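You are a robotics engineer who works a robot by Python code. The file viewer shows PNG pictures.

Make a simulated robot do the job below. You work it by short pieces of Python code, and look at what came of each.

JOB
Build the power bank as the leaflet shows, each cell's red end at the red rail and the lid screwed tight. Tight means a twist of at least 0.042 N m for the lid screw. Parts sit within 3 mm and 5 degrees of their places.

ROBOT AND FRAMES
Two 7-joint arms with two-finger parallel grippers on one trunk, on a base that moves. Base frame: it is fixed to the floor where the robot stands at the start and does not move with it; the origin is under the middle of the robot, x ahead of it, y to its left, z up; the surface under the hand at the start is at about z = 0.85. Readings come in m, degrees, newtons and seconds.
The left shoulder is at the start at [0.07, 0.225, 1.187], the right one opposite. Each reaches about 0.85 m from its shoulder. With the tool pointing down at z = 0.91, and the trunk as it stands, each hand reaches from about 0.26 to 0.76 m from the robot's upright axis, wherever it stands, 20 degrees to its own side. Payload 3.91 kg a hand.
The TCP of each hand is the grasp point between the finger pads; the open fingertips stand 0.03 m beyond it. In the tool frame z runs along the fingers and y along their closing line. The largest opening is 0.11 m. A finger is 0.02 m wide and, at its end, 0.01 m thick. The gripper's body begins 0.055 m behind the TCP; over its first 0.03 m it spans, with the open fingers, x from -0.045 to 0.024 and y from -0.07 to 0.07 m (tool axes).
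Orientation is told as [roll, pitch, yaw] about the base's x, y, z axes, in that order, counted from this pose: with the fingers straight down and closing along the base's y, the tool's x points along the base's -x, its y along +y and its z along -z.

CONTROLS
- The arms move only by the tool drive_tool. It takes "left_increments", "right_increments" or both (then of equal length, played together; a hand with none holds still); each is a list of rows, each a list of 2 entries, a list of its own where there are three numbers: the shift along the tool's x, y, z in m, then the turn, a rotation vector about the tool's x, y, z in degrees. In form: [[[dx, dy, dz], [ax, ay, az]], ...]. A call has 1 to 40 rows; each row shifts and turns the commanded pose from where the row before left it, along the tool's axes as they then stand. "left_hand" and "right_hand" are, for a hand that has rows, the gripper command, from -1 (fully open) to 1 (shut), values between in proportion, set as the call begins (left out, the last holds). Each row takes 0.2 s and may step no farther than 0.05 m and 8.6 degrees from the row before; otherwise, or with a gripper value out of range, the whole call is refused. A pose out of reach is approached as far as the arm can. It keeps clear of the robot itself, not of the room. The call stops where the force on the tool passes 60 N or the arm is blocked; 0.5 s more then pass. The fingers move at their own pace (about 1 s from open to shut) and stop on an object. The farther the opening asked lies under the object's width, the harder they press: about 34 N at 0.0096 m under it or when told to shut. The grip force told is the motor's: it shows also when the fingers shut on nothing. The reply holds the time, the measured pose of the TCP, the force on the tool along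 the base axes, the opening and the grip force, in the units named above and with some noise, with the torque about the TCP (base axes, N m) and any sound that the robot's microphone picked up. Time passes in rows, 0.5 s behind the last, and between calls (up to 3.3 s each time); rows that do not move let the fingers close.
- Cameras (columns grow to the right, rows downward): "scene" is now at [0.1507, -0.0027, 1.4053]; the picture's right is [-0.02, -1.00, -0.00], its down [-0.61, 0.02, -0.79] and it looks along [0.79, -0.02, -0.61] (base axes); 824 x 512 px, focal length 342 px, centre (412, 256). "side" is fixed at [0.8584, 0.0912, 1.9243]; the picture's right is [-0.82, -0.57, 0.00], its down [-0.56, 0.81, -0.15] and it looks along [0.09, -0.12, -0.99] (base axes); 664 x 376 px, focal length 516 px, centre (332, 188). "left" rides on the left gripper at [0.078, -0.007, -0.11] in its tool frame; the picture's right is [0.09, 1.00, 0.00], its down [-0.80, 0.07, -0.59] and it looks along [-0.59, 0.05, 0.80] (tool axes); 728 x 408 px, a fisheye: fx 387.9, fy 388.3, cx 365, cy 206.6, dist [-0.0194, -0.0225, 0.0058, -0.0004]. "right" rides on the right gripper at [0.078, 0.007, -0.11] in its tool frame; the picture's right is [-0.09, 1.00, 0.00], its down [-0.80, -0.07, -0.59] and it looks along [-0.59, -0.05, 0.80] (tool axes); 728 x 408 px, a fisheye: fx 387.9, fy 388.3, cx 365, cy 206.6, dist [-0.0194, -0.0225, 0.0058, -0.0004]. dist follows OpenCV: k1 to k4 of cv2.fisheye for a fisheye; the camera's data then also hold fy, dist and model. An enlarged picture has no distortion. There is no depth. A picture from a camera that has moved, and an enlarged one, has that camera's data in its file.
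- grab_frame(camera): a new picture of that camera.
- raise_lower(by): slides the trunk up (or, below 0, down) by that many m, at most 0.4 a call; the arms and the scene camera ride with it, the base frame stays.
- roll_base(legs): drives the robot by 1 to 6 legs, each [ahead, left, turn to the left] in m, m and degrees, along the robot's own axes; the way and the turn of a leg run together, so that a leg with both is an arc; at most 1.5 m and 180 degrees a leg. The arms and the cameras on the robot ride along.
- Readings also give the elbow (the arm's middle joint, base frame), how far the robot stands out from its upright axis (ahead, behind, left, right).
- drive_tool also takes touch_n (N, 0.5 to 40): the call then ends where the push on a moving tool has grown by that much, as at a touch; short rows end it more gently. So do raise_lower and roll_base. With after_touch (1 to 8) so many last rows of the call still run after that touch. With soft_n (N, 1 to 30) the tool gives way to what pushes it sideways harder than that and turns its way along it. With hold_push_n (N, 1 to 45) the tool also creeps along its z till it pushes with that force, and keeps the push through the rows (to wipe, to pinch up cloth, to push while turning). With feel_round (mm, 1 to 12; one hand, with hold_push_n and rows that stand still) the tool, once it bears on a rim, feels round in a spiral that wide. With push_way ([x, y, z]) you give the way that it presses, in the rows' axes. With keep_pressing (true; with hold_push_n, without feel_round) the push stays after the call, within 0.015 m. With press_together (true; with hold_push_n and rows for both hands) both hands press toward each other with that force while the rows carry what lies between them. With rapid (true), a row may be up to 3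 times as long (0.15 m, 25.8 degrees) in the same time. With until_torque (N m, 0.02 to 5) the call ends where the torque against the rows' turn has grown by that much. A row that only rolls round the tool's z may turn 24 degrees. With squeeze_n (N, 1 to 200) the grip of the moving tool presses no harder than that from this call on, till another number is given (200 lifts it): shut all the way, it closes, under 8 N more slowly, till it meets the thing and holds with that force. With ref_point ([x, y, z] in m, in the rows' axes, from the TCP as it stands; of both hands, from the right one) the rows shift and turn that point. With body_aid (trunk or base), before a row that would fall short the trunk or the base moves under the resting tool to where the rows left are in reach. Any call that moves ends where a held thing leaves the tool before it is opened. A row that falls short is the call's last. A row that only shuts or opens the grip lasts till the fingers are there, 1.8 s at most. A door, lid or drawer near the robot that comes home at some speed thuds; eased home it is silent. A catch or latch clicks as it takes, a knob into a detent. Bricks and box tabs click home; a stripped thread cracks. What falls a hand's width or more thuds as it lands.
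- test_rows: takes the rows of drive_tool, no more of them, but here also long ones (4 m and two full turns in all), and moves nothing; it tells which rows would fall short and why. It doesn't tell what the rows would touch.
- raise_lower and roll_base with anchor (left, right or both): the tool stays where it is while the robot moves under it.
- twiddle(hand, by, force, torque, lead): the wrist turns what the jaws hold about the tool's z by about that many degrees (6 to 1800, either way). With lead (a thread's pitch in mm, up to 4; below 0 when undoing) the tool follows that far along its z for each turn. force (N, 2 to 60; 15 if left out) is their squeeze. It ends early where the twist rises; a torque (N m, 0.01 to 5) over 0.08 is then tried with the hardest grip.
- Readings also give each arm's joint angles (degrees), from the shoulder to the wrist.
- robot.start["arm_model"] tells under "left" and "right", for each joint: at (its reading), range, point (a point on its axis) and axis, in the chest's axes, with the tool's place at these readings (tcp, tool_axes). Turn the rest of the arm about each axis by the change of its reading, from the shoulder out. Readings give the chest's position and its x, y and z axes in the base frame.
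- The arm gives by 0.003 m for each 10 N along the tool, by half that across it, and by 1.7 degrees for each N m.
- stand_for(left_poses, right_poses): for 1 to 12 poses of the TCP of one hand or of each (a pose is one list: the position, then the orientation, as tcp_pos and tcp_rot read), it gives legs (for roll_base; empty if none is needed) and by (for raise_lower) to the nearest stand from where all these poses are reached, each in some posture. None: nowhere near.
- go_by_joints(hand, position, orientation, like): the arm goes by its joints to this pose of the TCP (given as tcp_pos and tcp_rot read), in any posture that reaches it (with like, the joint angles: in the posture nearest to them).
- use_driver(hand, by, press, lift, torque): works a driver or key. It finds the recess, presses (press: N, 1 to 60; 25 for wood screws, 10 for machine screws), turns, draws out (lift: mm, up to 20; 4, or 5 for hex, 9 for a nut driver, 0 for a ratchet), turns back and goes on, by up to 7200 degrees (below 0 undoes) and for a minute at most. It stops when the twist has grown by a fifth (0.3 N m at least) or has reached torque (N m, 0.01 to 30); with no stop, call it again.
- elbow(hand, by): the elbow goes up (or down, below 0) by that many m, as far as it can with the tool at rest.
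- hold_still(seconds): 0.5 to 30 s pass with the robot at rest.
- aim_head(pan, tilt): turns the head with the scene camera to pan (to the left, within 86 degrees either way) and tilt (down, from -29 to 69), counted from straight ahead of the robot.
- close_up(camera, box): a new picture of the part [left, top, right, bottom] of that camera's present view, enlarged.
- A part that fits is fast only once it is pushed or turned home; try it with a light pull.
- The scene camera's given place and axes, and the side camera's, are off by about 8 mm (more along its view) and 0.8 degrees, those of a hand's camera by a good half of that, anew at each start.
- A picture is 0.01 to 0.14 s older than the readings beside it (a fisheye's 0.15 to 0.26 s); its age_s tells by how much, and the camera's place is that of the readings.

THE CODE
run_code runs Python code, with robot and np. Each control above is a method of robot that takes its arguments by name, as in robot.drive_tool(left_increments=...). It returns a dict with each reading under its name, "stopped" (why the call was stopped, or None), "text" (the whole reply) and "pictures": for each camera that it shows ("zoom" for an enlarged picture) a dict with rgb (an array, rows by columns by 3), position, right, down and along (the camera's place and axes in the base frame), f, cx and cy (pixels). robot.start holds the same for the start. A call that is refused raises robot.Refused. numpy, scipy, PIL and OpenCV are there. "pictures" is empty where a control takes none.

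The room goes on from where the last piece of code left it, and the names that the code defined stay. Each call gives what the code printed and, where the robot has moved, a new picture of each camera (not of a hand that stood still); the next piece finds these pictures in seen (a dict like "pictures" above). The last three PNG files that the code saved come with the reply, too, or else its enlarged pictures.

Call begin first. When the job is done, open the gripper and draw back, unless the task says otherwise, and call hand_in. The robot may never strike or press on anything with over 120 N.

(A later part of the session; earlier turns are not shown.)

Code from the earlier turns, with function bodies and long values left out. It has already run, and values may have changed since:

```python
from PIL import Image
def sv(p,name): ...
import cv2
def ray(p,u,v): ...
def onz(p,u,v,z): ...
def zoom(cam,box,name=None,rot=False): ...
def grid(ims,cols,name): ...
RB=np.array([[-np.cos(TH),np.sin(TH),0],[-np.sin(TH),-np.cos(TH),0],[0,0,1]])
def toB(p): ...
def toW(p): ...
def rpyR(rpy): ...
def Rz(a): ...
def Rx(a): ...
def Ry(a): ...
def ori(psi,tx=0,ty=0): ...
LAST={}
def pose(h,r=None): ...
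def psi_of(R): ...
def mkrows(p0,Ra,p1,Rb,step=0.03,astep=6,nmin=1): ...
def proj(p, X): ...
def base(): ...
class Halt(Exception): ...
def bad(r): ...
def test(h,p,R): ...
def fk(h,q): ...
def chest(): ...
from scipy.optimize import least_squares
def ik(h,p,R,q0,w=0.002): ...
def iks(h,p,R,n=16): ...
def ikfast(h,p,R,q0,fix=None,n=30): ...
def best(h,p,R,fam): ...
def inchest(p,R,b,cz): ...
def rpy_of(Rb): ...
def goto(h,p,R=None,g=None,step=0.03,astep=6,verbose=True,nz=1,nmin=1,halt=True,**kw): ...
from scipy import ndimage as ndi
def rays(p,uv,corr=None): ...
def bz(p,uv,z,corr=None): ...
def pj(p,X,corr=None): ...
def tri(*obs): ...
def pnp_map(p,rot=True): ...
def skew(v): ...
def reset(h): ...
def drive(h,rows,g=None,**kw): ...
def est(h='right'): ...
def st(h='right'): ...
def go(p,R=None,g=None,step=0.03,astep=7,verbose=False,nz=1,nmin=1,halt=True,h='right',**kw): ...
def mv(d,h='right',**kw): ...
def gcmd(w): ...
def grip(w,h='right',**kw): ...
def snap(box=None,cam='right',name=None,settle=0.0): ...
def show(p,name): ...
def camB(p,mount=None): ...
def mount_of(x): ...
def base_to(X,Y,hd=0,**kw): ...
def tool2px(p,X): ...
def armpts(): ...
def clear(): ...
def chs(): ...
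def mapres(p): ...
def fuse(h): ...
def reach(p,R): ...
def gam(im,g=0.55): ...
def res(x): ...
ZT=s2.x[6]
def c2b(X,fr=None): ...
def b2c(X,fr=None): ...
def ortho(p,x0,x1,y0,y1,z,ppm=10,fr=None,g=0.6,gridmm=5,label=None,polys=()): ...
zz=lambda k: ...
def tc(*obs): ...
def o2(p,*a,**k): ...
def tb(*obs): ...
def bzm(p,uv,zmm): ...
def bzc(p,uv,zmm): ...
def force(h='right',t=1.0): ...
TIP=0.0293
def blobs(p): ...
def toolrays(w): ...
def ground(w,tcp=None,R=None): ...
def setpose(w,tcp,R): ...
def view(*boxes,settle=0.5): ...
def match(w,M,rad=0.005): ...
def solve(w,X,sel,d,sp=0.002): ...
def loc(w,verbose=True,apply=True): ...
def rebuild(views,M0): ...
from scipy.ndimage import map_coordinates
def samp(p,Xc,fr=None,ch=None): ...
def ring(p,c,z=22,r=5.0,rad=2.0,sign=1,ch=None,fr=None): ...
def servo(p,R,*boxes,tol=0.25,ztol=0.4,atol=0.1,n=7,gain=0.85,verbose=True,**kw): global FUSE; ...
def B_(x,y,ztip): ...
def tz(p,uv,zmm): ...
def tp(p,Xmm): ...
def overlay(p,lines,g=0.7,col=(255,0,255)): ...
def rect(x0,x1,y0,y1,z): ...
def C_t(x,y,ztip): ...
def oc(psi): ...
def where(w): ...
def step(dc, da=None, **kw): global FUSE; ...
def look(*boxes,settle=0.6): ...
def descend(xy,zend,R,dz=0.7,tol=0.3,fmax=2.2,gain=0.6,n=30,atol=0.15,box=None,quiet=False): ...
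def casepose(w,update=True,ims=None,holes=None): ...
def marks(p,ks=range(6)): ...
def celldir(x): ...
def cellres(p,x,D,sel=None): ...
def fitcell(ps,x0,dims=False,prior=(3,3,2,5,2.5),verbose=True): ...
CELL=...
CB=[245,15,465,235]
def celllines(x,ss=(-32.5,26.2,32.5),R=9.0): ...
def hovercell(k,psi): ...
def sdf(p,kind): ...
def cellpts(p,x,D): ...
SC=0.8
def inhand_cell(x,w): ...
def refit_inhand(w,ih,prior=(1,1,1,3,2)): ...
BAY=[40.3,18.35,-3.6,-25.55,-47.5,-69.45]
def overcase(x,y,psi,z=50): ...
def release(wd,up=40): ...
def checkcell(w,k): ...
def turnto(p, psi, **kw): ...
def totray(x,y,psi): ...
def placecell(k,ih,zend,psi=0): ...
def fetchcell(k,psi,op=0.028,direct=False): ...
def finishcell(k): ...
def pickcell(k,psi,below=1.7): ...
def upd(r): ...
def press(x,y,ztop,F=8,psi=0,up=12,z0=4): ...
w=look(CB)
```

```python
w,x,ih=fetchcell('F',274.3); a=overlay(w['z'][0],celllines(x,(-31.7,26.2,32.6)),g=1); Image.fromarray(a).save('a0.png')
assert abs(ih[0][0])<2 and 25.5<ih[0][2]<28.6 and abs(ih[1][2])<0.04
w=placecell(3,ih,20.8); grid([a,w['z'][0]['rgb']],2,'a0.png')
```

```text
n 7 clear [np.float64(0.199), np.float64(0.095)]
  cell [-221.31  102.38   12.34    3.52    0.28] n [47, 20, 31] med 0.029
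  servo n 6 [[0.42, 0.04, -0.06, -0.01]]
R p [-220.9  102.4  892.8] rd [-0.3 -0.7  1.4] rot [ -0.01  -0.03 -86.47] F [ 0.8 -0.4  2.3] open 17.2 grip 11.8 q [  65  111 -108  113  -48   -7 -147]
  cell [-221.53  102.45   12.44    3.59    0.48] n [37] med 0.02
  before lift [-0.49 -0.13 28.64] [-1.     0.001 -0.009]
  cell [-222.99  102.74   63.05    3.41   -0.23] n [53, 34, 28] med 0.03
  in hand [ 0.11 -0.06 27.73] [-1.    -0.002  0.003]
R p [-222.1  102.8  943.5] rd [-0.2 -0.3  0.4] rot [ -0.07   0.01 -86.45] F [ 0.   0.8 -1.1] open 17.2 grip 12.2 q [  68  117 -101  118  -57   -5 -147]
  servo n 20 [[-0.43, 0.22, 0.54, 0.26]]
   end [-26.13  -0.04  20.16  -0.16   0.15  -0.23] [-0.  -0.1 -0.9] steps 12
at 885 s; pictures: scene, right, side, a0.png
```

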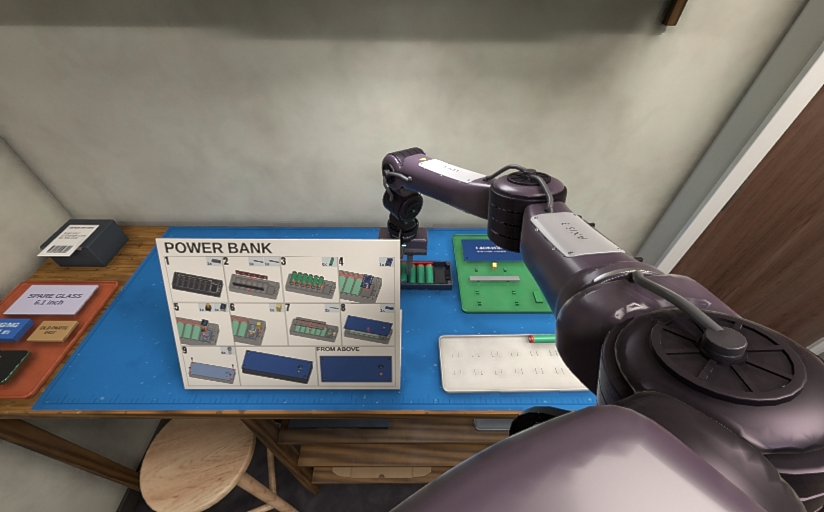

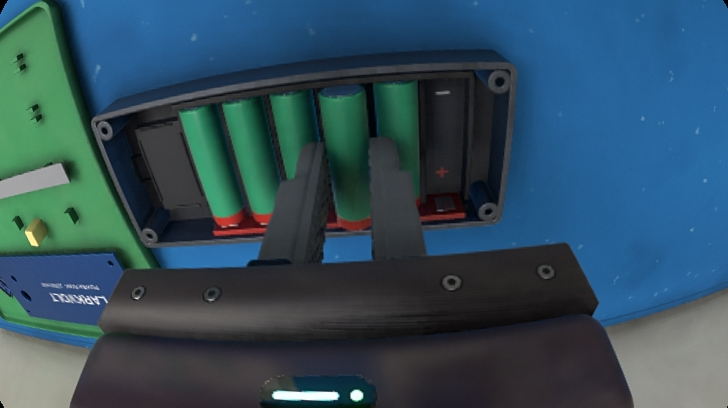

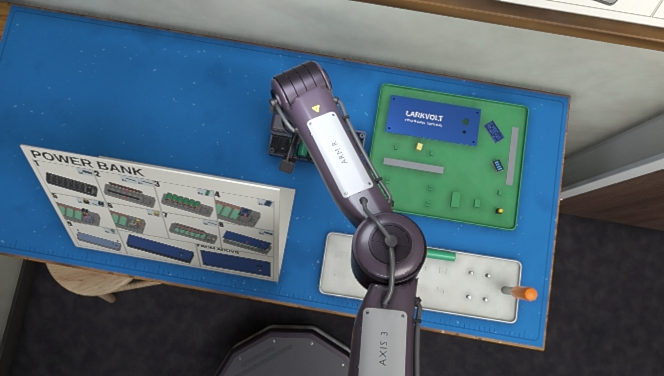

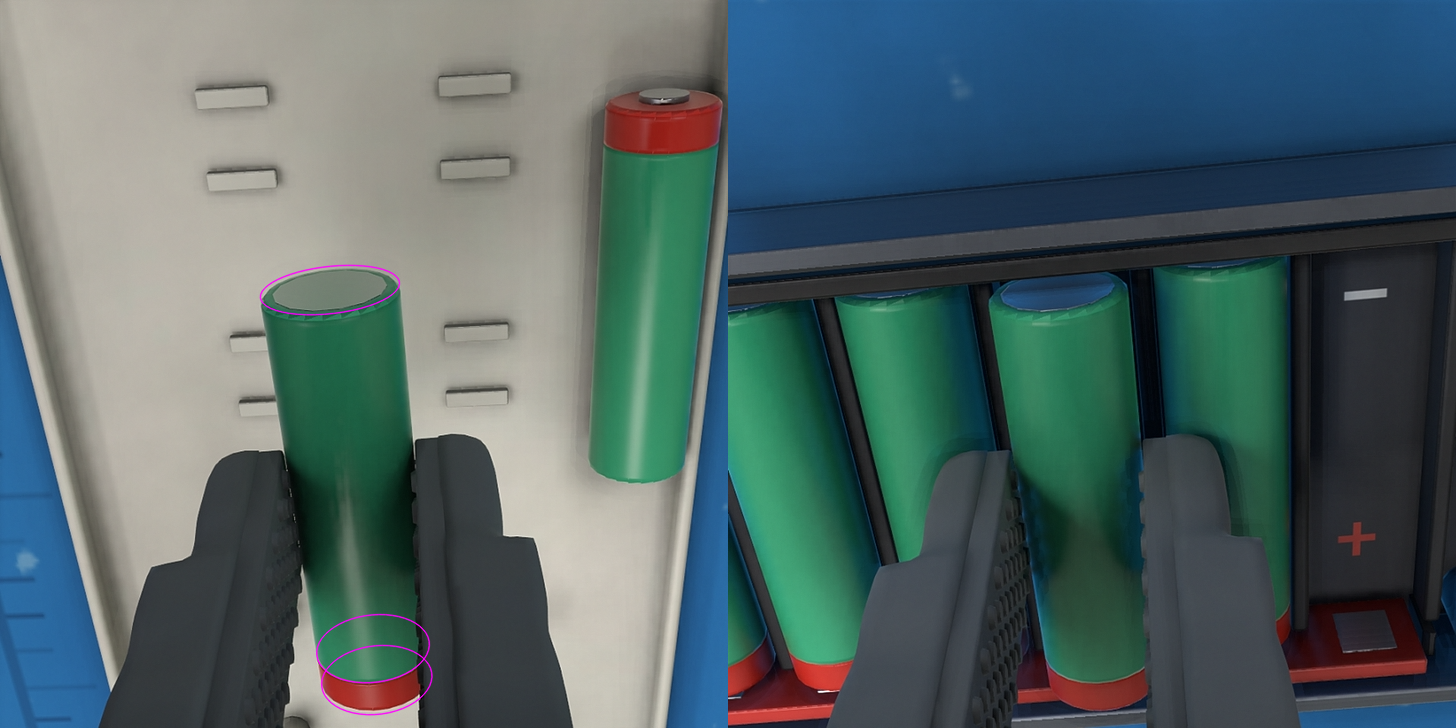

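```python
r=grip(0.021); mv([0,0,12],step=0.004); mv([0,0,12],step=0.012)
go(C_t(BAY[3],12,45),g=gcmd(0.08)); w=look(CB); a0=w['z'][0]['rgb']; checkcell(w,3)
go(C_t(BAY[3],0,40),g=1.0,squeeze_n=10); press(BAY[3],0,20)
go(C_t(0,0,60),g=gcmd(0.028))
CELL['E'][2]=12.3
x=CELL['E']; totray(x[0],x[1],271.8); go(B_(x[0],x[1],30),step=0.01)
w=look(CB,[290,30,410,150],[290,120,410,240]); print('  n',w['n'],'clear',clear()); x=fitcell(w['z'],x,prior=(3,3,0.5,3,0.7)); CELL['E']=x
grid([a0,overlay(w['z'][0],celllines(x,(-31.7,26.2,32.6)),g=1)],2,'a0.png')
```

```text
bay 3 cell at [-0.29 -0.15 11.5 ] [-0.22 -0.99]
   >> heard: snap
  press [-25.3    1.71  19.96] [0.7 0.1 2.4]
  n 7 clear [np.float64(0.191), np.float64(0.116)]
  cell [-234.56  153.29   14.34  181.64    0.53] n [72, 35, 50] med 0.057
at 918 s; pictures: scene, right, side, a0.png
```

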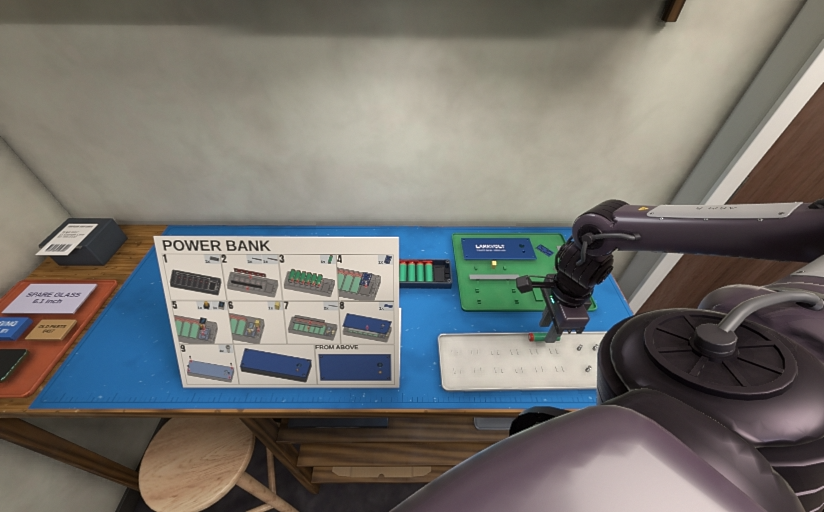

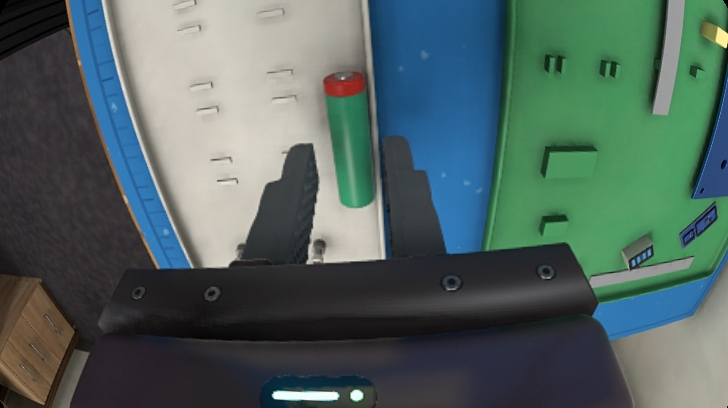

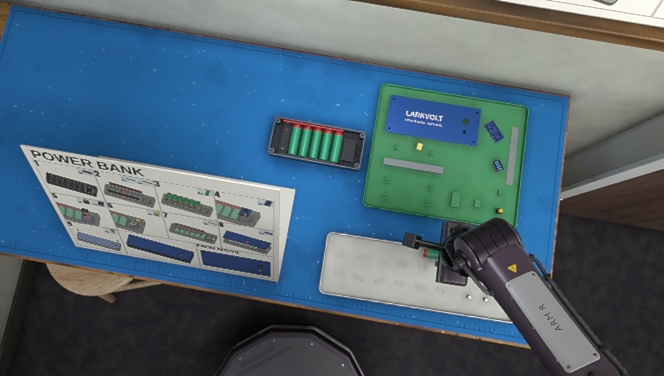

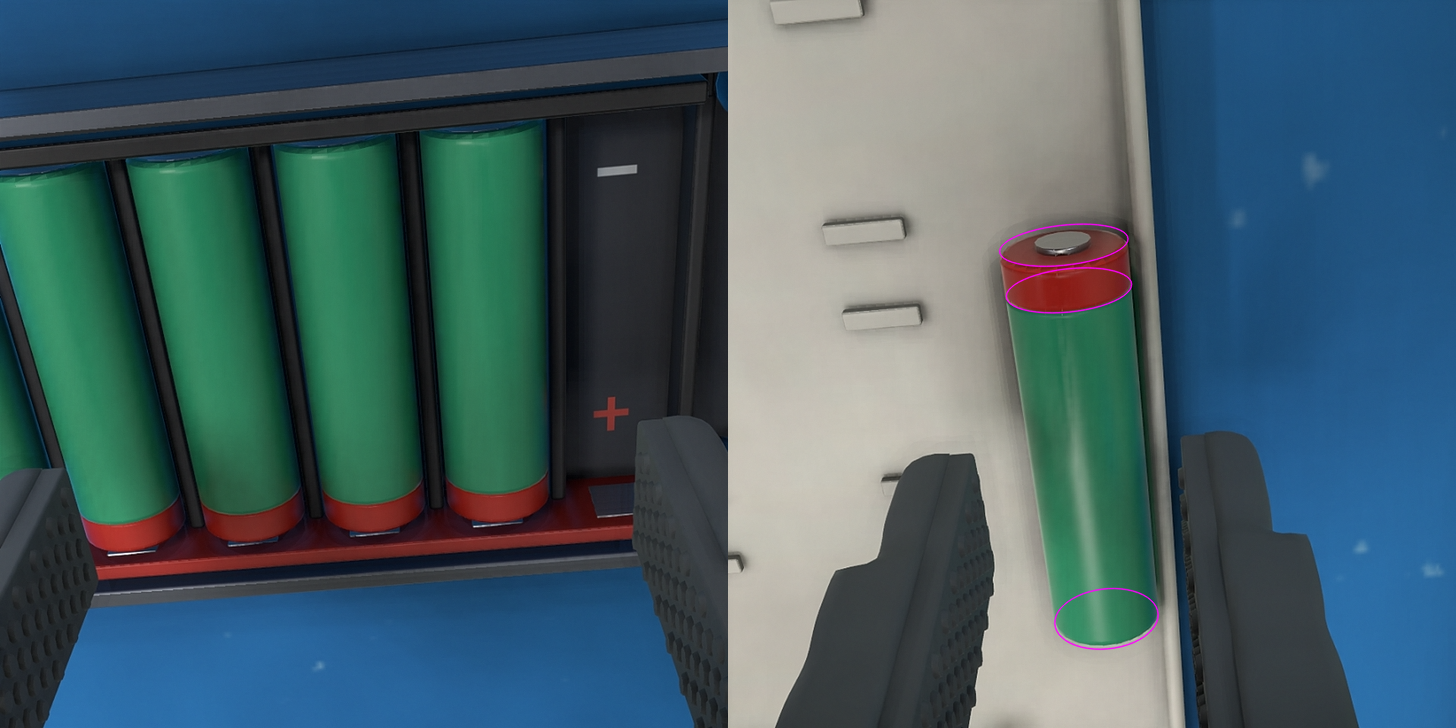

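```python
x[2]=12.3; x[4]=0; x=fitcell(w['z'],x,prior=(3,3,0.01,3,0.02)); CELL['E']=x
c=x[:3]+celldir(x)*SC; R=ori(x[3]+90)
grip(0.023); w=servo(B_(c[0],c[1],25),R,tol=0.6,ztol=1,atol=0.3,n=3)
go(B_(c[0],c[1],13),step=0.003,touch_n=3); w=look(); print(np.round(w['tcp']*1000-[0,0,(ZT+TIP)*1000],2),w['n'],w['F'])
for i in range(6):
    zt=(w['tcp'][2]-ZT-TIP)*1000
    if zt<10.7 or w['F'][2]>1.5: break
    step([0,0,-0.6]); w=look(settle=1); print(np.round(w['tcp']*1000-[0,0,(ZT+TIP)*1000],2),w['n'],w['F'])
grip(0,squeeze_n=15); st(); w=look(CB); print(np.round(w['tcp']*1000-[0,0,(ZT+TIP)*1000],2))
x=fitcell(w['z'],x,prior=(1,1,0.01,3,0.05)); ih=inhand_cell(x,w); print(ih)
mv([0,0,8],step=0.003); mv([0,0,42],step=0.012); w=look(CB,[290,30,410,150],[290,120,410,240]); x,ih2=refit_inhand(w,ih,prior=(1,1,0.01,3,0.3)); st()
grid([overlay(z,celllines(x,(-31.7,26.2,32.6))+celllines(x,(33.6,),3.7),g=1) for z in w['z'][1:]],2,'a0.png')
```

```text
cell [-233.42  153.1    12.3   181.77   -0.81] n [73, 35, 50] med 0.053
  servo n 6 [[-0.53, -0.22, -3.06, -0.03], [-0.28, 0.31, -0.41, -0.02]]
[-235.67  153.39   13.52] 7 [-0.4292  0.9725  0.5   ]
[-235.78  153.56   12.67] 7 [0.6161 0.3747 0.    ]
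[-234.93  153.62   11.9 ] 6 [-0.4409 -0.2357  0.3   ]
[-235.02  153.72   11.91] 6 [ 0.6283 -0.0723  1.3   ]
[-235.02  153.7    11.85] 6 [1.0871 1.1482 1.2   ]
[-235.05  153.63   11.94] 6 [0.8697 0.9185 4.3   ]
R p [-235.1  153.6  894. ] rd [-0.1 -1.3  1.2] rot [  0.13   0.1  -88.28] F [0.4 1.8 4.5] open 17.4 grip 12.5 q [  66  104 -103  105  -53   -4 -144]
[-235.33  153.94   11.89]
  cell [-233.4   153.86   12.3   181.49   -0.69] n [36] med 0.022
(array([-1.0679, -0.1877, 28.9001]), array([1.    , 0.0011, 0.0098]))
  cell [-233.12  153.43   60.76 -178.43   -0.56] n [49, 29, 31] med 0.04
  in hand [-1.01 -0.26 28.9 ] [1.    0.001 0.008]
R p [-235.   153.6  942.4] rd [-0.6 -0.4  0.1] rot [  0.11   0.09 -88.38] F [-0.5 -0.8  0. ] open 17.4 grip 12.7 q [  69  109  -97  110  -63   -2 -144]
at 935 s; pictures: scene, right, side, a0.png
```

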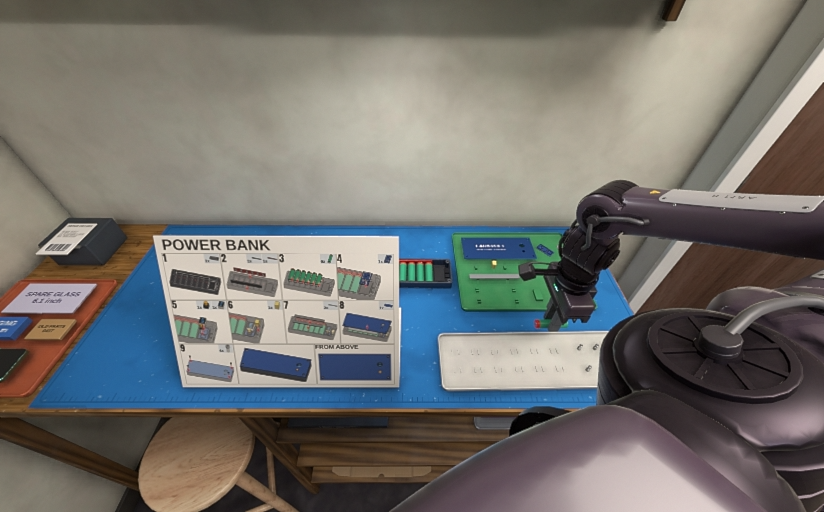

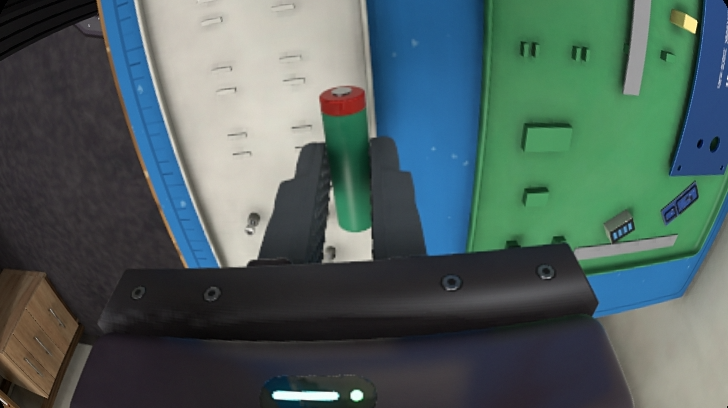

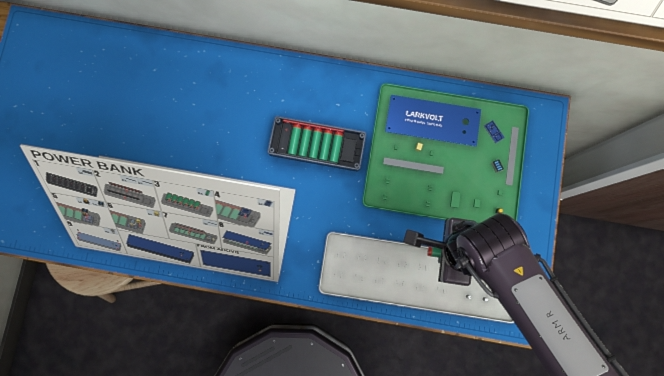

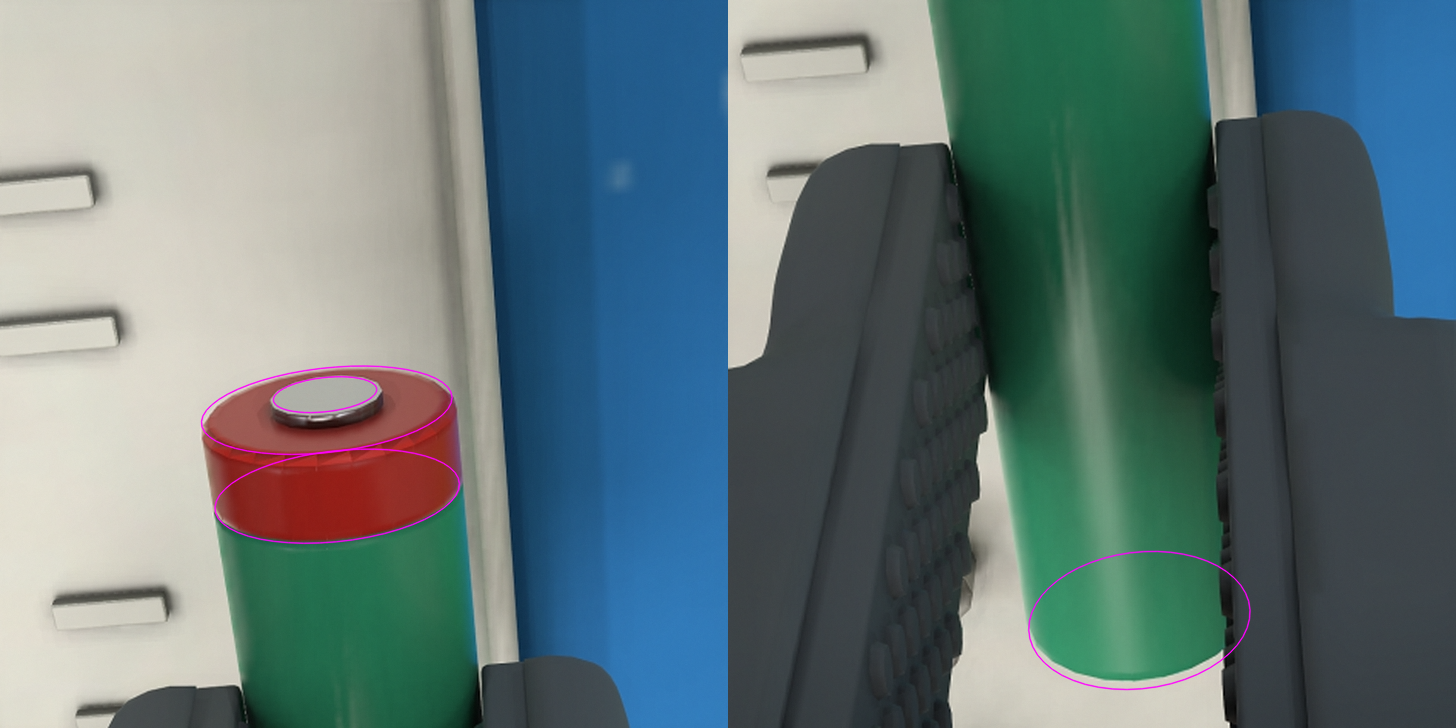

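```python
go([-0.33,0.21,0.945],ori(230),step=0.015); go([-0.40,0.29,0.945],oc(180),step=0.015); go(C_t(20,0,62),step=0.015); go(C_t(BAY[5],0.7,42),step=0.015); st()
go(C_t(BAY[5],0.7,31),step=0.004); w=servo(C_t(BAY[5],0.7,31),oc(180),tol=0.6,ztol=1.5,atol=0.3,n=4,gain=0.6); print(clear())
w=descend((BAY[5],0.7),20.6,oc(180),dz=1.5,tol=0.7,atol=0.3,gain=0.35,box=CB,n=40,quiet=True); show(w['z'][0],'a0.png')
```

```text
R p [-588.6  336.8  924.1] rd [-0.5 -0.2  0.3] rot [  -0.      0.   -179.99] F [-0.1 -0.7  0.7] open 17.4 grip 12.3 q [  81   32 -101   38  -74    7  -44]
  servo n 11 [[0.91, 0.75, 0.38, -0.3], [0.81, 0.68, 0.33, -0.29], [0.35, -0.34, -0.55, 0.2]]
[np.float64(0.054), np.float64(0.359)]
   end [-69.03   0.44  20.71   0.12   0.07 179.79] [ 0.3  0.1 -0.8] steps 10
at 960 s; pictures: scene, right, side, a0.png
```

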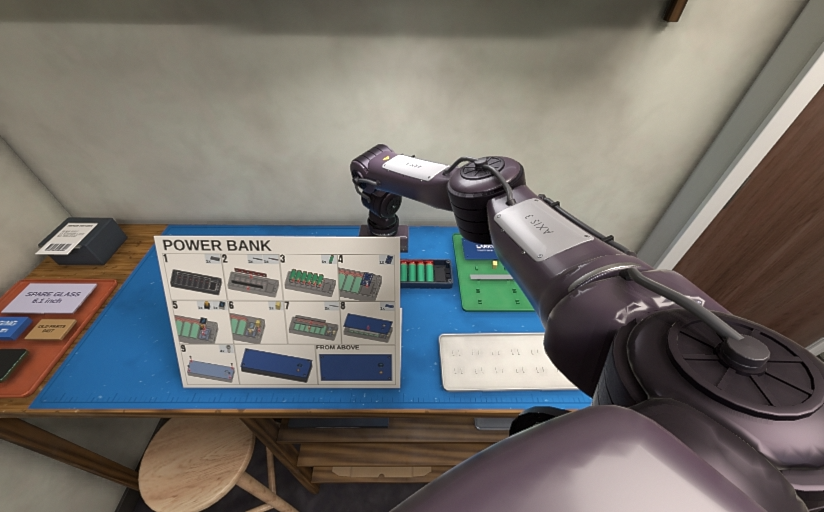

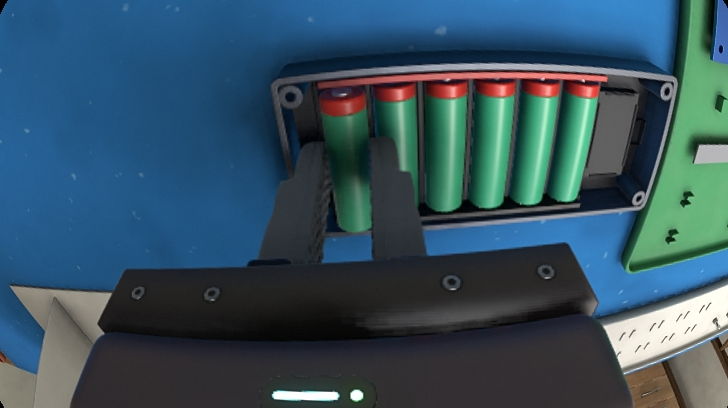

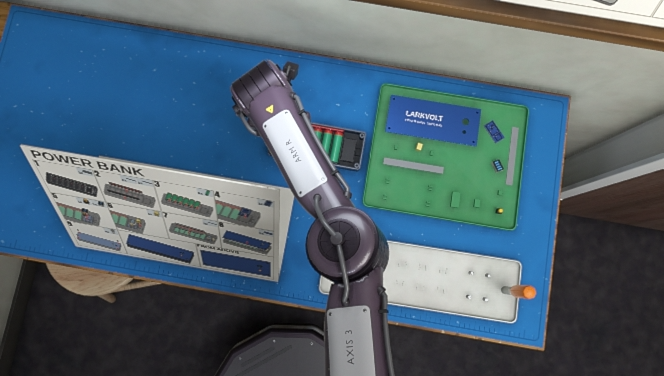

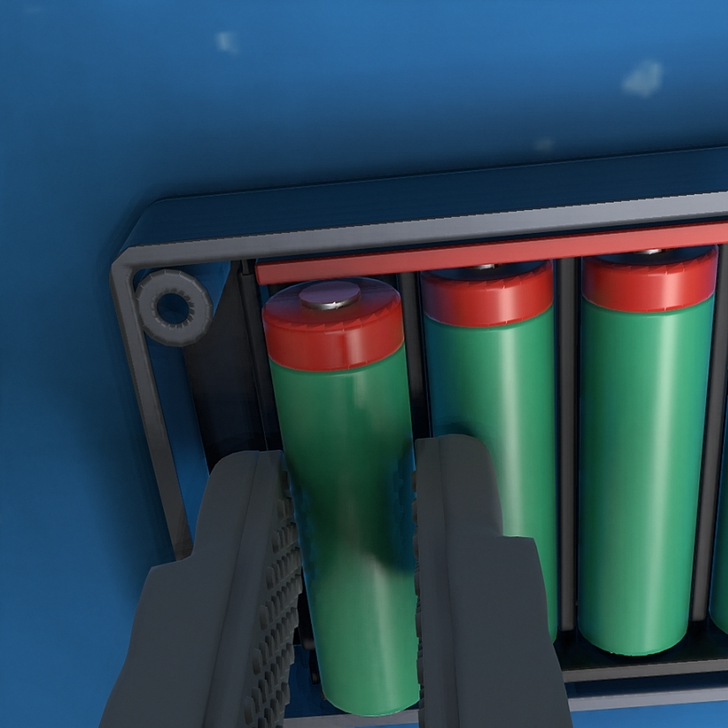

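```python
r=grip(0.021); mv([0,0,12],step=0.004); mv([0,0,12],step=0.012)
go(C_t(BAY[5]+10,-10,48),g=gcmd(0.08)); w=look(CB); a0=w['z'][0]['rgb']; x=checkcell(w,5)
assert x[2]<13.5
go(C_t(BAY[5],0,40),g=1.0,squeeze_n=10); press(BAY[5],0,20,psi=180)
go(C_t(-5,0,75),oc(90),g=gcmd(0.11)); w=look([235,0,475,240]); casepose(w,True)
for k in range(6): checkcell(w,k)
grid([a0,w['z'][0]['rgb']],2,'a0.png')
```

```text
bay 5 cell at [-0.33  1.11 11.92] [0.01 0.04]
   >> heard: snap
  press [-70.16  -1.02  19.84] [-0.4 -1.9  2.1]
  case shift [-0.35 -0.05] 0.0 n 2 res 0.05
  bay 0 cell at [ 0.04 -0.25 11.78] [-0.85  1.08]
  bay 1 cell at [ 0.05 -0.23 11.53] [-0.21  0.81]
  bay 2 cell at [-0.33 -0.18 11.66] [-0.06  1.43]
  bay 3 cell at [-0.64 -0.1  11.87] [-1.39  1.89]
  bay 4 cell at [-1.11 -0.2  11.39] [-0.2   0.57]
  bay 5 cell at [ 0.04 -0.34 11.75] [ 0.68 -0.69]
at 979 s; pictures: scene, right, side, a0.png
```

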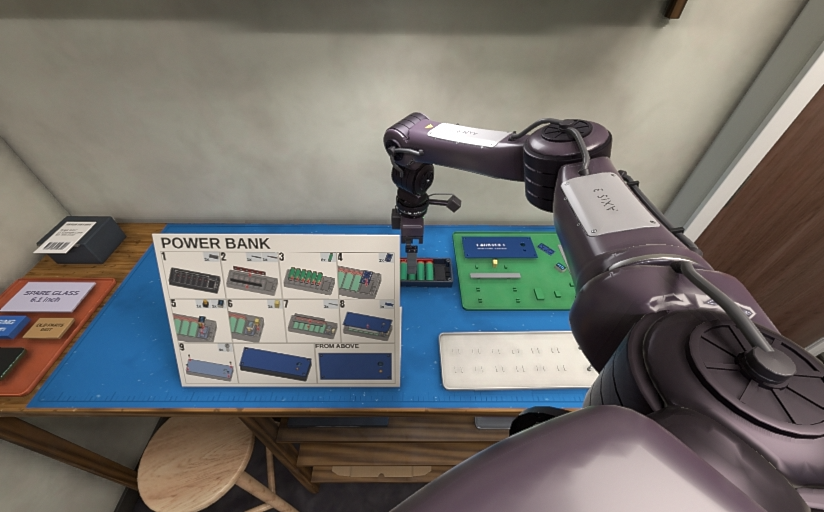

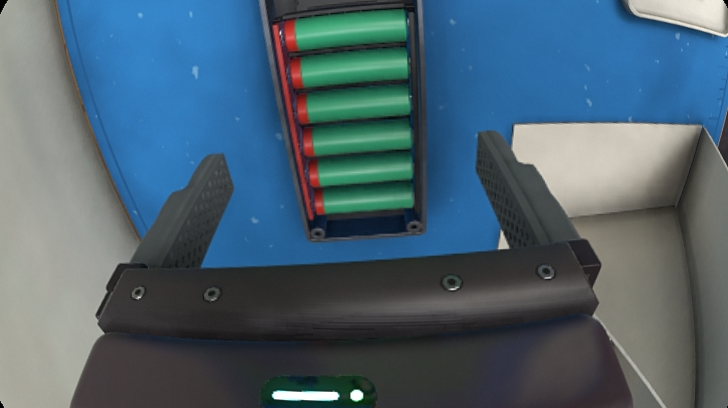

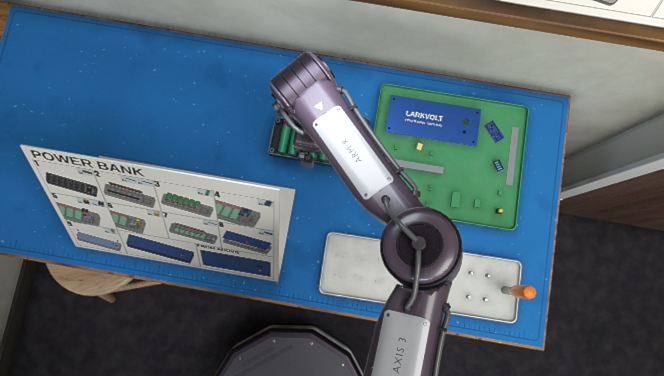

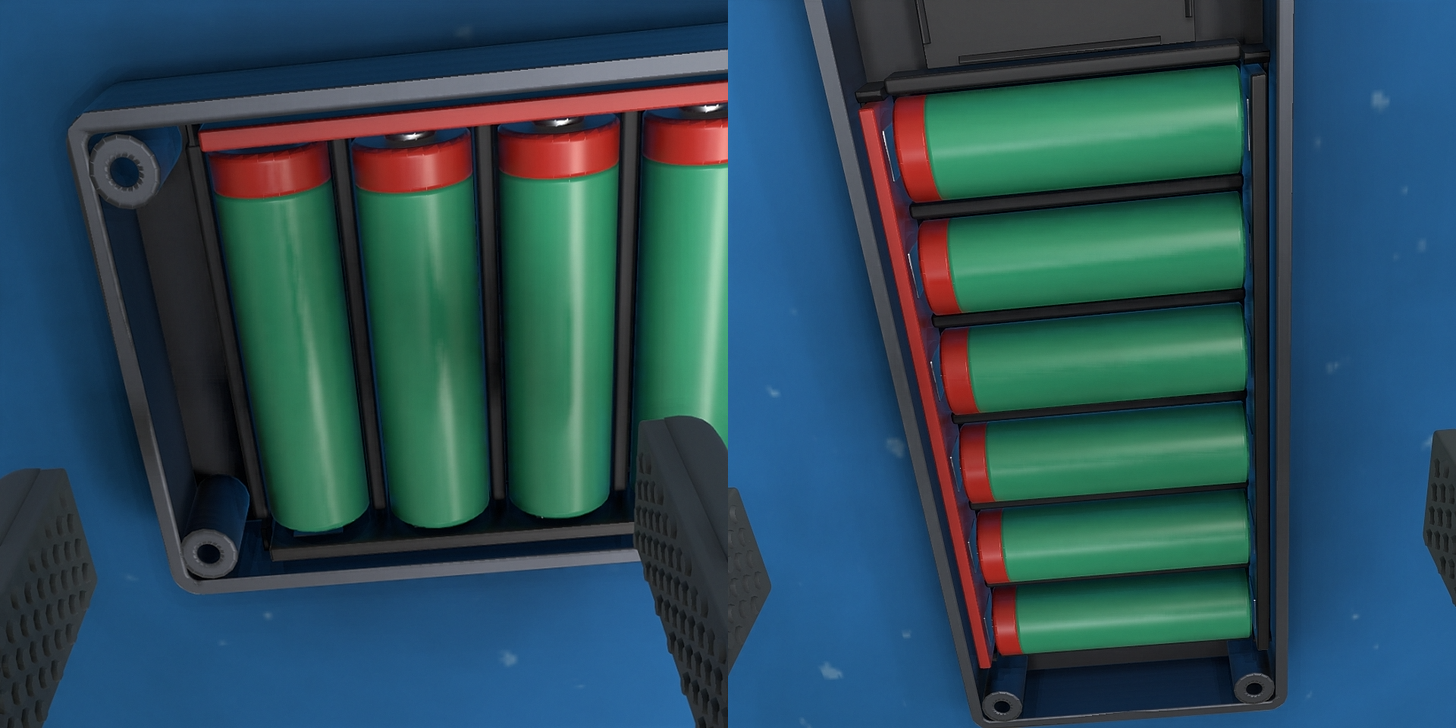

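```python
go([-0.42,0.27,0.97],ori(90)); base_to(-0.42,-0.32,42); st(); print(clear(),LAST['stands out'])
print(reach([-0.16,0.42,0.89],ori(90)),reach([-0.16,0.42,0.95],ori(90)),reach([-0.11,0.26,0.95],ori(180)))
S2=[]
for x,y,z,psi in [(-0.17,0.40,0.94,20),(-0.16,0.40,0.94,110),(-0.15,0.39,0.94,200),(-0.13,0.30,0.94,200),(-0.125,0.29,0.94,110)]:
    go([x,y,z],ori(psi)); w=view([245,10,465,230]); S2.append(w); print(psi,len(toolrays(w)),np.round(LAST['right_joint angles']),clear())
grid([gam(S2[k]['z'][0]['rgb'],0.8) for k in(0,1,2,4)],2,'a0.png')
```

```text
base [-0.417 -0.317 41.9  ] None chest z 1.3159
R p [-383.9  327.4  967.5] rd [0. 0. 0.] rot [ 0.2 -0.1 93.3] F [0.9 0.  0.8] open 109.5 grip 0.0 q [  86   73 -100   87  -76    0   53]
[np.float64(0.162), np.float64(0.24)] [0.517, 0.265, 0.577, 0.567]
(26, 42) (18, 49) (21, 94)
20 10 [ 75.  82. -96.  58. -70.  10.  90.] [np.float64(0.337), np.float64(0.203)]
110 9 [  81.   82. -105.   57.  -69.   12.   -0.] [np.float64(0.339), np.float64(0.207)]
200 5 [  82.   84. -106.   60.  -69.   11.  -90.] [np.float64(0.343), np.float64(0.226)]
200 15 [  80.  103. -104.   86.  -66.    4.  -84.] [np.float64(0.336), np.float64(0.158)]
110 20 [  88.  106. -109.   88.  -69.    2.    4.] [np.float64(0.349), np.float64(0.092)]
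at 1000 s; pictures: scene, right, left, side, a0.png
```

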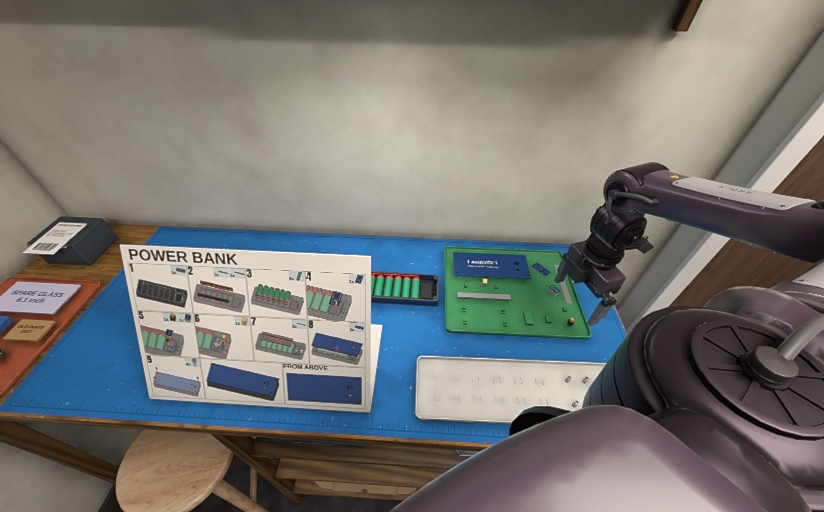

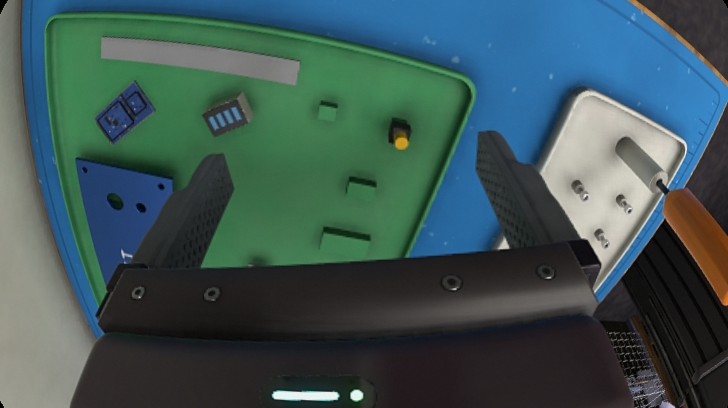

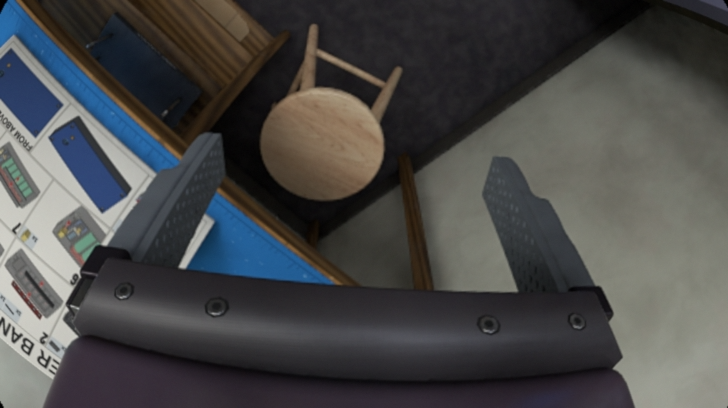

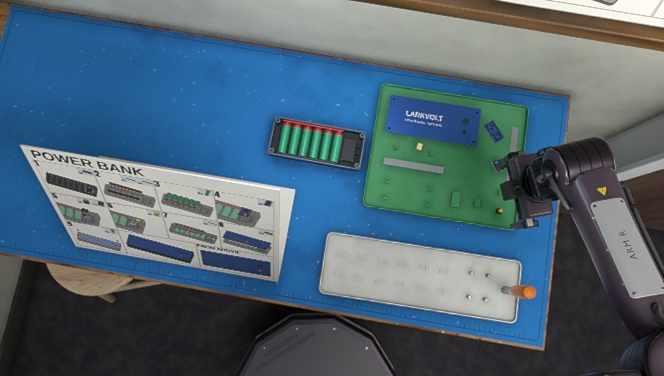

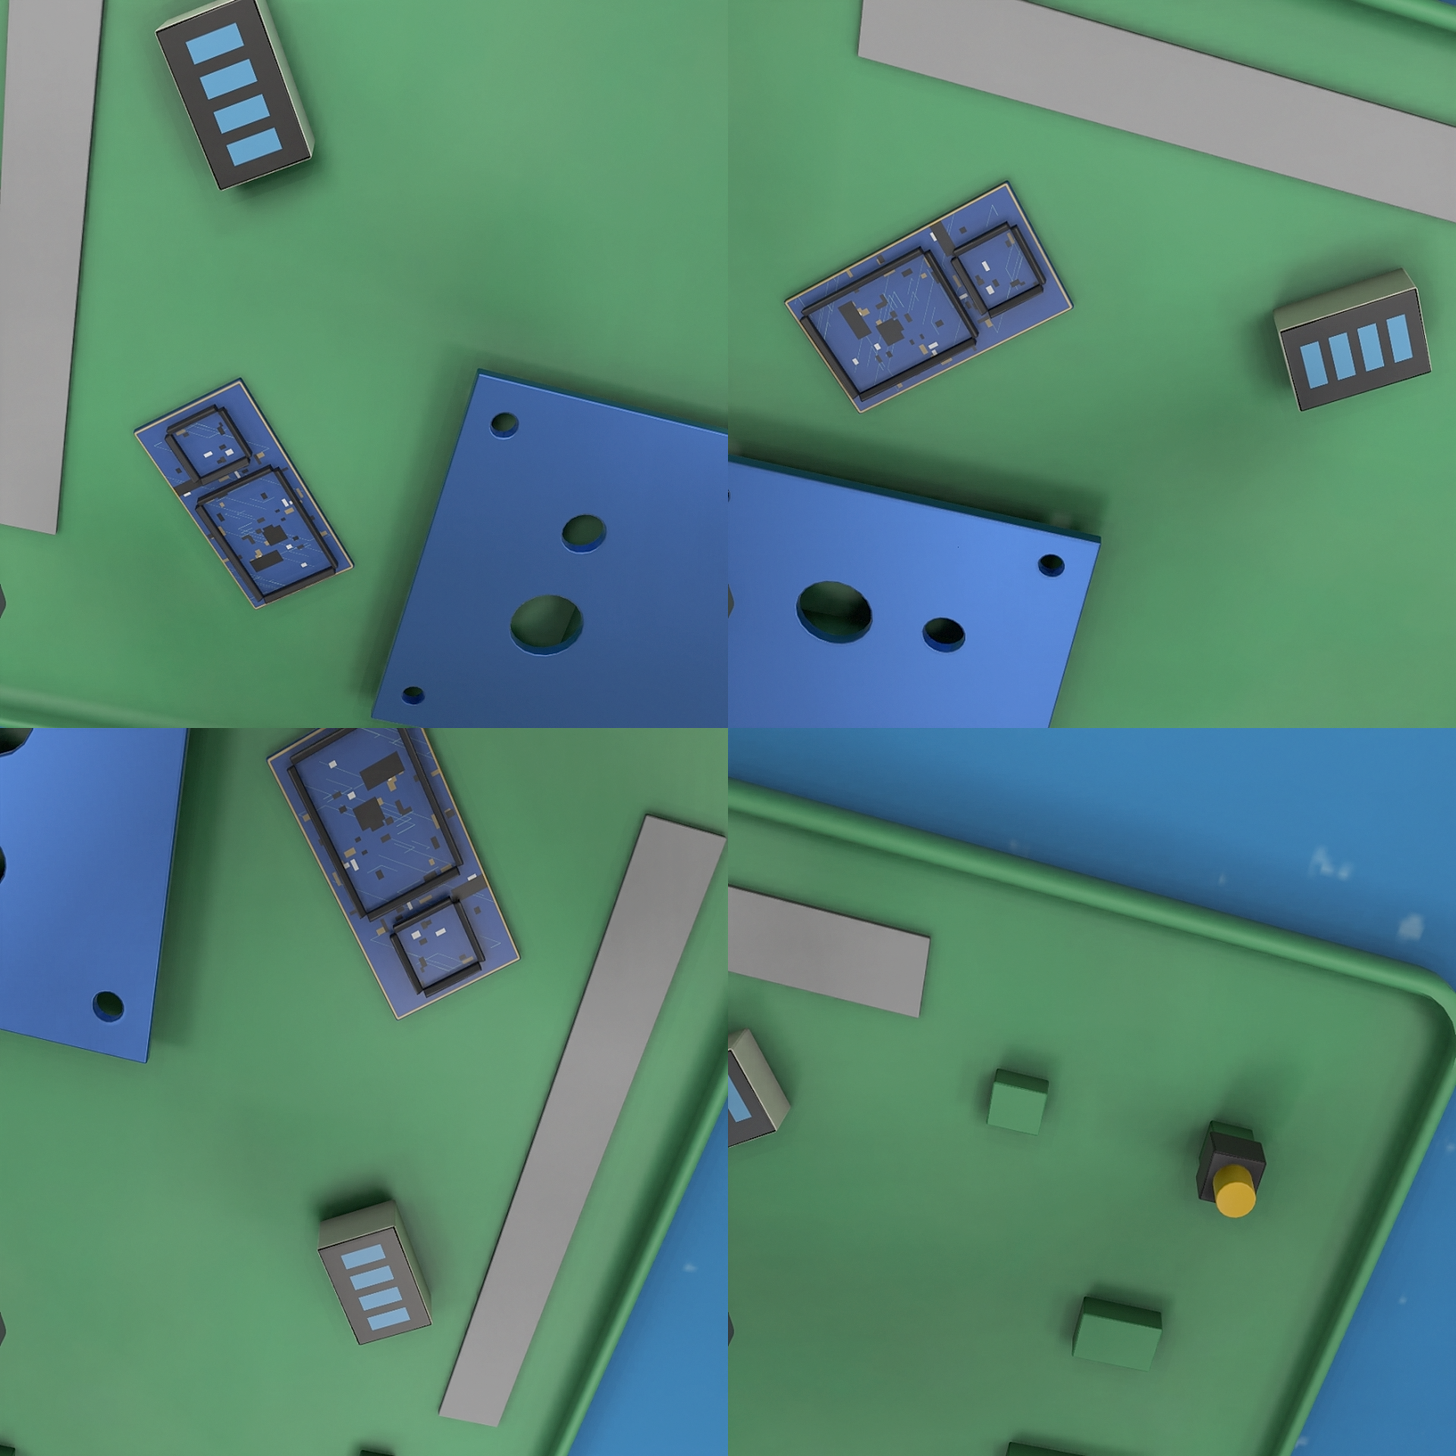

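```python
print([loc(w,apply=False) is not None for w in S2])
a,b,c,d,e=[w['z'][0] for w in S2]
BC=[tb((a,(135,433)),(b,(279,184)),(c,(521,230))),tb((a,(241,380)),(b,(345,307)),(c,(398,290))),tb((a,(354,567)),(b,(133,412)),(c,(267,31))),tb((a,(257,608)),(b,(57,302)))]
for x in BC: print(x)
DC=[tb((a,(157,32)),(b,(689,288)),(c,(431,597))),tb((a,(220,189)),(b,(553,332)),(c,(395,499))),tb((a,(311,158)),(b,(572,411)),(c,(319,521)))]
for x in DC: print('disp',x)
print('disp foot',tb((b,(548,315)),(c,(393,473))))
print('foam',tb((a,(56,533)),(b,(131,55)),(c,(647,87))),tb((c,(440,685)),(e,(191,289))),tb((c,(499,697)),(e,(202,209))))
print('lid',tb((a,(479,374)),(b,(372,543)),(c,(147,334))),tb((a,(504,424)),(b,(323,565)),(c,(108,278))))
print(seen['side'].keys())
```

```text
loc: too few
  loc: too few
  loc: too few
  loc n 7 / 7 d [-0.36 -0.97  0.7 ] [-0.   -0.06 -0.09] sd [0.32 0.45 0.55]
  loc n 4 / 4 d [-1.13 -0.97 -0.69] [-0.01 -0.02  0.01] sd [0.53 0.43 0.81]
[False, False, False, True, True]
(array([-130.4,  422.6,    4. ]), array([0.18, 0.13, 0.3 ]))
(array([-148.1,  406.9,    3.5]), array([0.16, 0.1 , 0.22]))
(array([-178.4,  441. ,    3.8]), array([0.15, 0.14, 0.05]))
(array([-161. ,  457. ,    3.1]), array([0.01, 0.01]))
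disp (array([-126.3,  351.9,   13.8]), array([0.25, 0.14, 0.17]))
disp (array([-139.3,  371.5,   13.9]), array([0.16, 0.16, 0.31]))
disp (array([-152.3,  363.1,   13.9]), array([0.26, 0.1 , 0.35]))
disp foot (array([-139.7,  371.4,    3.7]), array([0.46, 0.46]))
foam (array([-117.8,  449.1,    3.5]), array([0.08, 0.03, 0.09])) (array([-116.5,  323.2,    4.7]), array([1.1, 1.1])) (array([-102.6,  323.5,    4.7]), array([1.04, 1.04]))
lid (array([-189.3,  390.9,   12.4]), array([0.14, 0.14, 0.2 ])) (array([-196.8,  399. ,   12.3]), array([0.13, 0.21, 0.09]))
dict_keys(['position', 'right', 'down', 'along', 'f', 'cx', 'cy', 'age_s', 'rgb'])
at 1000 s; pictures: none, as the robot has not moved
```

```python
from scipy.spatial import ConvexHull
def boxcorners(x,L,W,H):
    # x: cx,cy,zbottom (mm, bench), angle of the long axis
    P_=np.array([[sx*L/2,sy*W/2,z] for z in(0,H) for sx,sy in((1,1),(-1,1),(-1,-1),(1,-1))])
    return (P_@Rz(x[3]).T+x[:3])/1000+[0,0,ZT]
def boxlines(x,L,W,H):
    c=boxcorners(np.array(x,float),L,W,H); return [c[[0,1,2,3,0]],c[[4,5,6,7,4]]]+[c[[i,i+4]] for i in range(4)]
def notgreen(im):
    r,g,b=im[...,0],im[...,1],im[...,2]; return ~((g-r>0.24*g)&(g-b>0.17*g))
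def msdf(p,fn):
    key='m'+fn.__name__
    if key not in p:
        im=ndi.gaussian_filter(np.asarray(p['rgb']).astype(float),(0.6,0.6,0)); m=fn(im)
        m=ndi.binary_closing(np.pad(m,4,mode='edge'),iterations=3)[4:-4,4:-4]
        p[key]=ndi.gaussian_filter(np.where(m,0.5-ndi.distance_transform_edt(m),ndi.distance_transform_edt(~m)-0.5),1.0)
    return p[key]
def fingermask(p,op):
    m=np.zeros((728,728),'uint8')
    for s in(-1,1):
        for t,z0,z1 in((10.5,5,30),(16,-50,9)):
            P_=np.array([[x,s*y,z] for x in(-10.5,10.5) for y in(op*500-0.3,op*500+t) for z in(z0,z1)]); uv=tp(p,P_)
            cv2.fillConvexPoly(m,np.round(uv[ConvexHull(uv).vertices]).astype(np.int32),1)
    return ndi.binary_dilation(m>0,iterations=4)
def fitbox(ps,x0,L,W,H,fn=notgreen,prior=(3,3,0.01,5),op=None,dims=False,verbose=True):
    x=np.array(x0,float); x0=x.copy(); ex=np.zeros(2); op=LAST['right_opening'] if op is None else op
    for fs in(1.2,0.4,0.12):
        E=[]
        for p in ps:
            uv=pj(p,boxcorners(x,L,W,H)); hv=ConvexHull(uv).vertices; e=[]
            if 'fm' not in p: p['fm']=fingermask(p,op)
            for i,j in zip(hv,np.roll(hv,-1)):
                n=int(min(30,np.linalg.norm(uv[i]-uv[j])/12))
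                for t in (np.arange(n)+1)/(n+1):
                    q=uv[i]*(1-t)+uv[j]*t
                    if (q>4).all() and (q<723).all() and not p['fm'][int(q[1]),int(q[0])]: e.append((i,j,t))
            E.append(np.array(e).reshape(-1,3))
        def f(y):
            c=boxcorners(y[:4],L+(y[4] if dims else 0),W+(y[5] if dims else 0),H); o=[]
            for p,e in zip(ps,E):
                if len(e)==0: continue
                X=c[e[:,0].astype(int)]*(1-e[:,2:])+c[e[:,1].astype(int)]*e[:,2:]; uv=pj(p,X)-0.5
                o.append(map_coordinates(msdf(p,fn),[uv[:,1],uv[:,0]],order=1,mode='nearest')*np.linalg.norm(X.mean(0)-camB(p)[0])/p['f']*1000)
            return np.r_[np.concatenate(o),0.1*(y[:4]-x0)/prior]
        s=least_squares(f,np.r_[x,ex] if dims else x,loss='cauchy',f_scale=fs); x=s.x[:4]; ex=s.x[4:] if dims else ex
    if verbose: print('  box',np.round(s.x,2),'n',[len(e) for e in E],'med',round(np.median(np.abs(s.fun[:-4])),3))
    return x
def tipz(w=None): return ((est()[0] if w is None else w['tcp'])[2]-ZT-TIP)*1000
def peek(*boxes,settle=0.6):
    upd(robot.hold_still(seconds=settle)); w=dict(cam='right',z=[snap(b) for b in boxes]); setpose(w,*est()); w['F']=RB.T@np.array(LAST['right_ft_force']); return w
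BD=(46,24,1.6)
xb=fitbox([a,b,c],[-154.5,431.9,2.1,131.6],*BD,prior=(3,3,1,5),op=0.11,dims=True)
go([-0.15,0.38,0.94],ori(120),g=gcmd(0.054)); go(B_(xb[0],xb[1],30),ori(xb[3])); go(B_(xb[0],xb[1],15),step=0.005)
w=peek([270,70,440,240]); x=fitbox(w['z'],xb,*BD,prior=(3,3,2,5)); x=fitbox(w['z'],xb,*BD); st()
Image.fromarray(overlay(w['z'][0],boxlines(x,*BD),g=0.8)).save('a0.png')
```

```text
box [-154.43  431.76    2.58  131.6     0.18    0.03] n [53, 62, 59] med 0.026
  box [-154.32  431.65    2.91  131.49] n [92] med 0.08
  box [-154.45  431.55    2.58  131.49] n [92] med 0.081
R p [-154.5  431.7  897.3] rd [-0.1 -0.4  1.5] rot [ -0.06  -0.08 131.56] F [-0.3  0.  -0.1] open 56.3 grip 0.1 q [  75   69 -112   38  -62   24  -24]
at 1005 s; pictures: scene, right, side, a0.png
```

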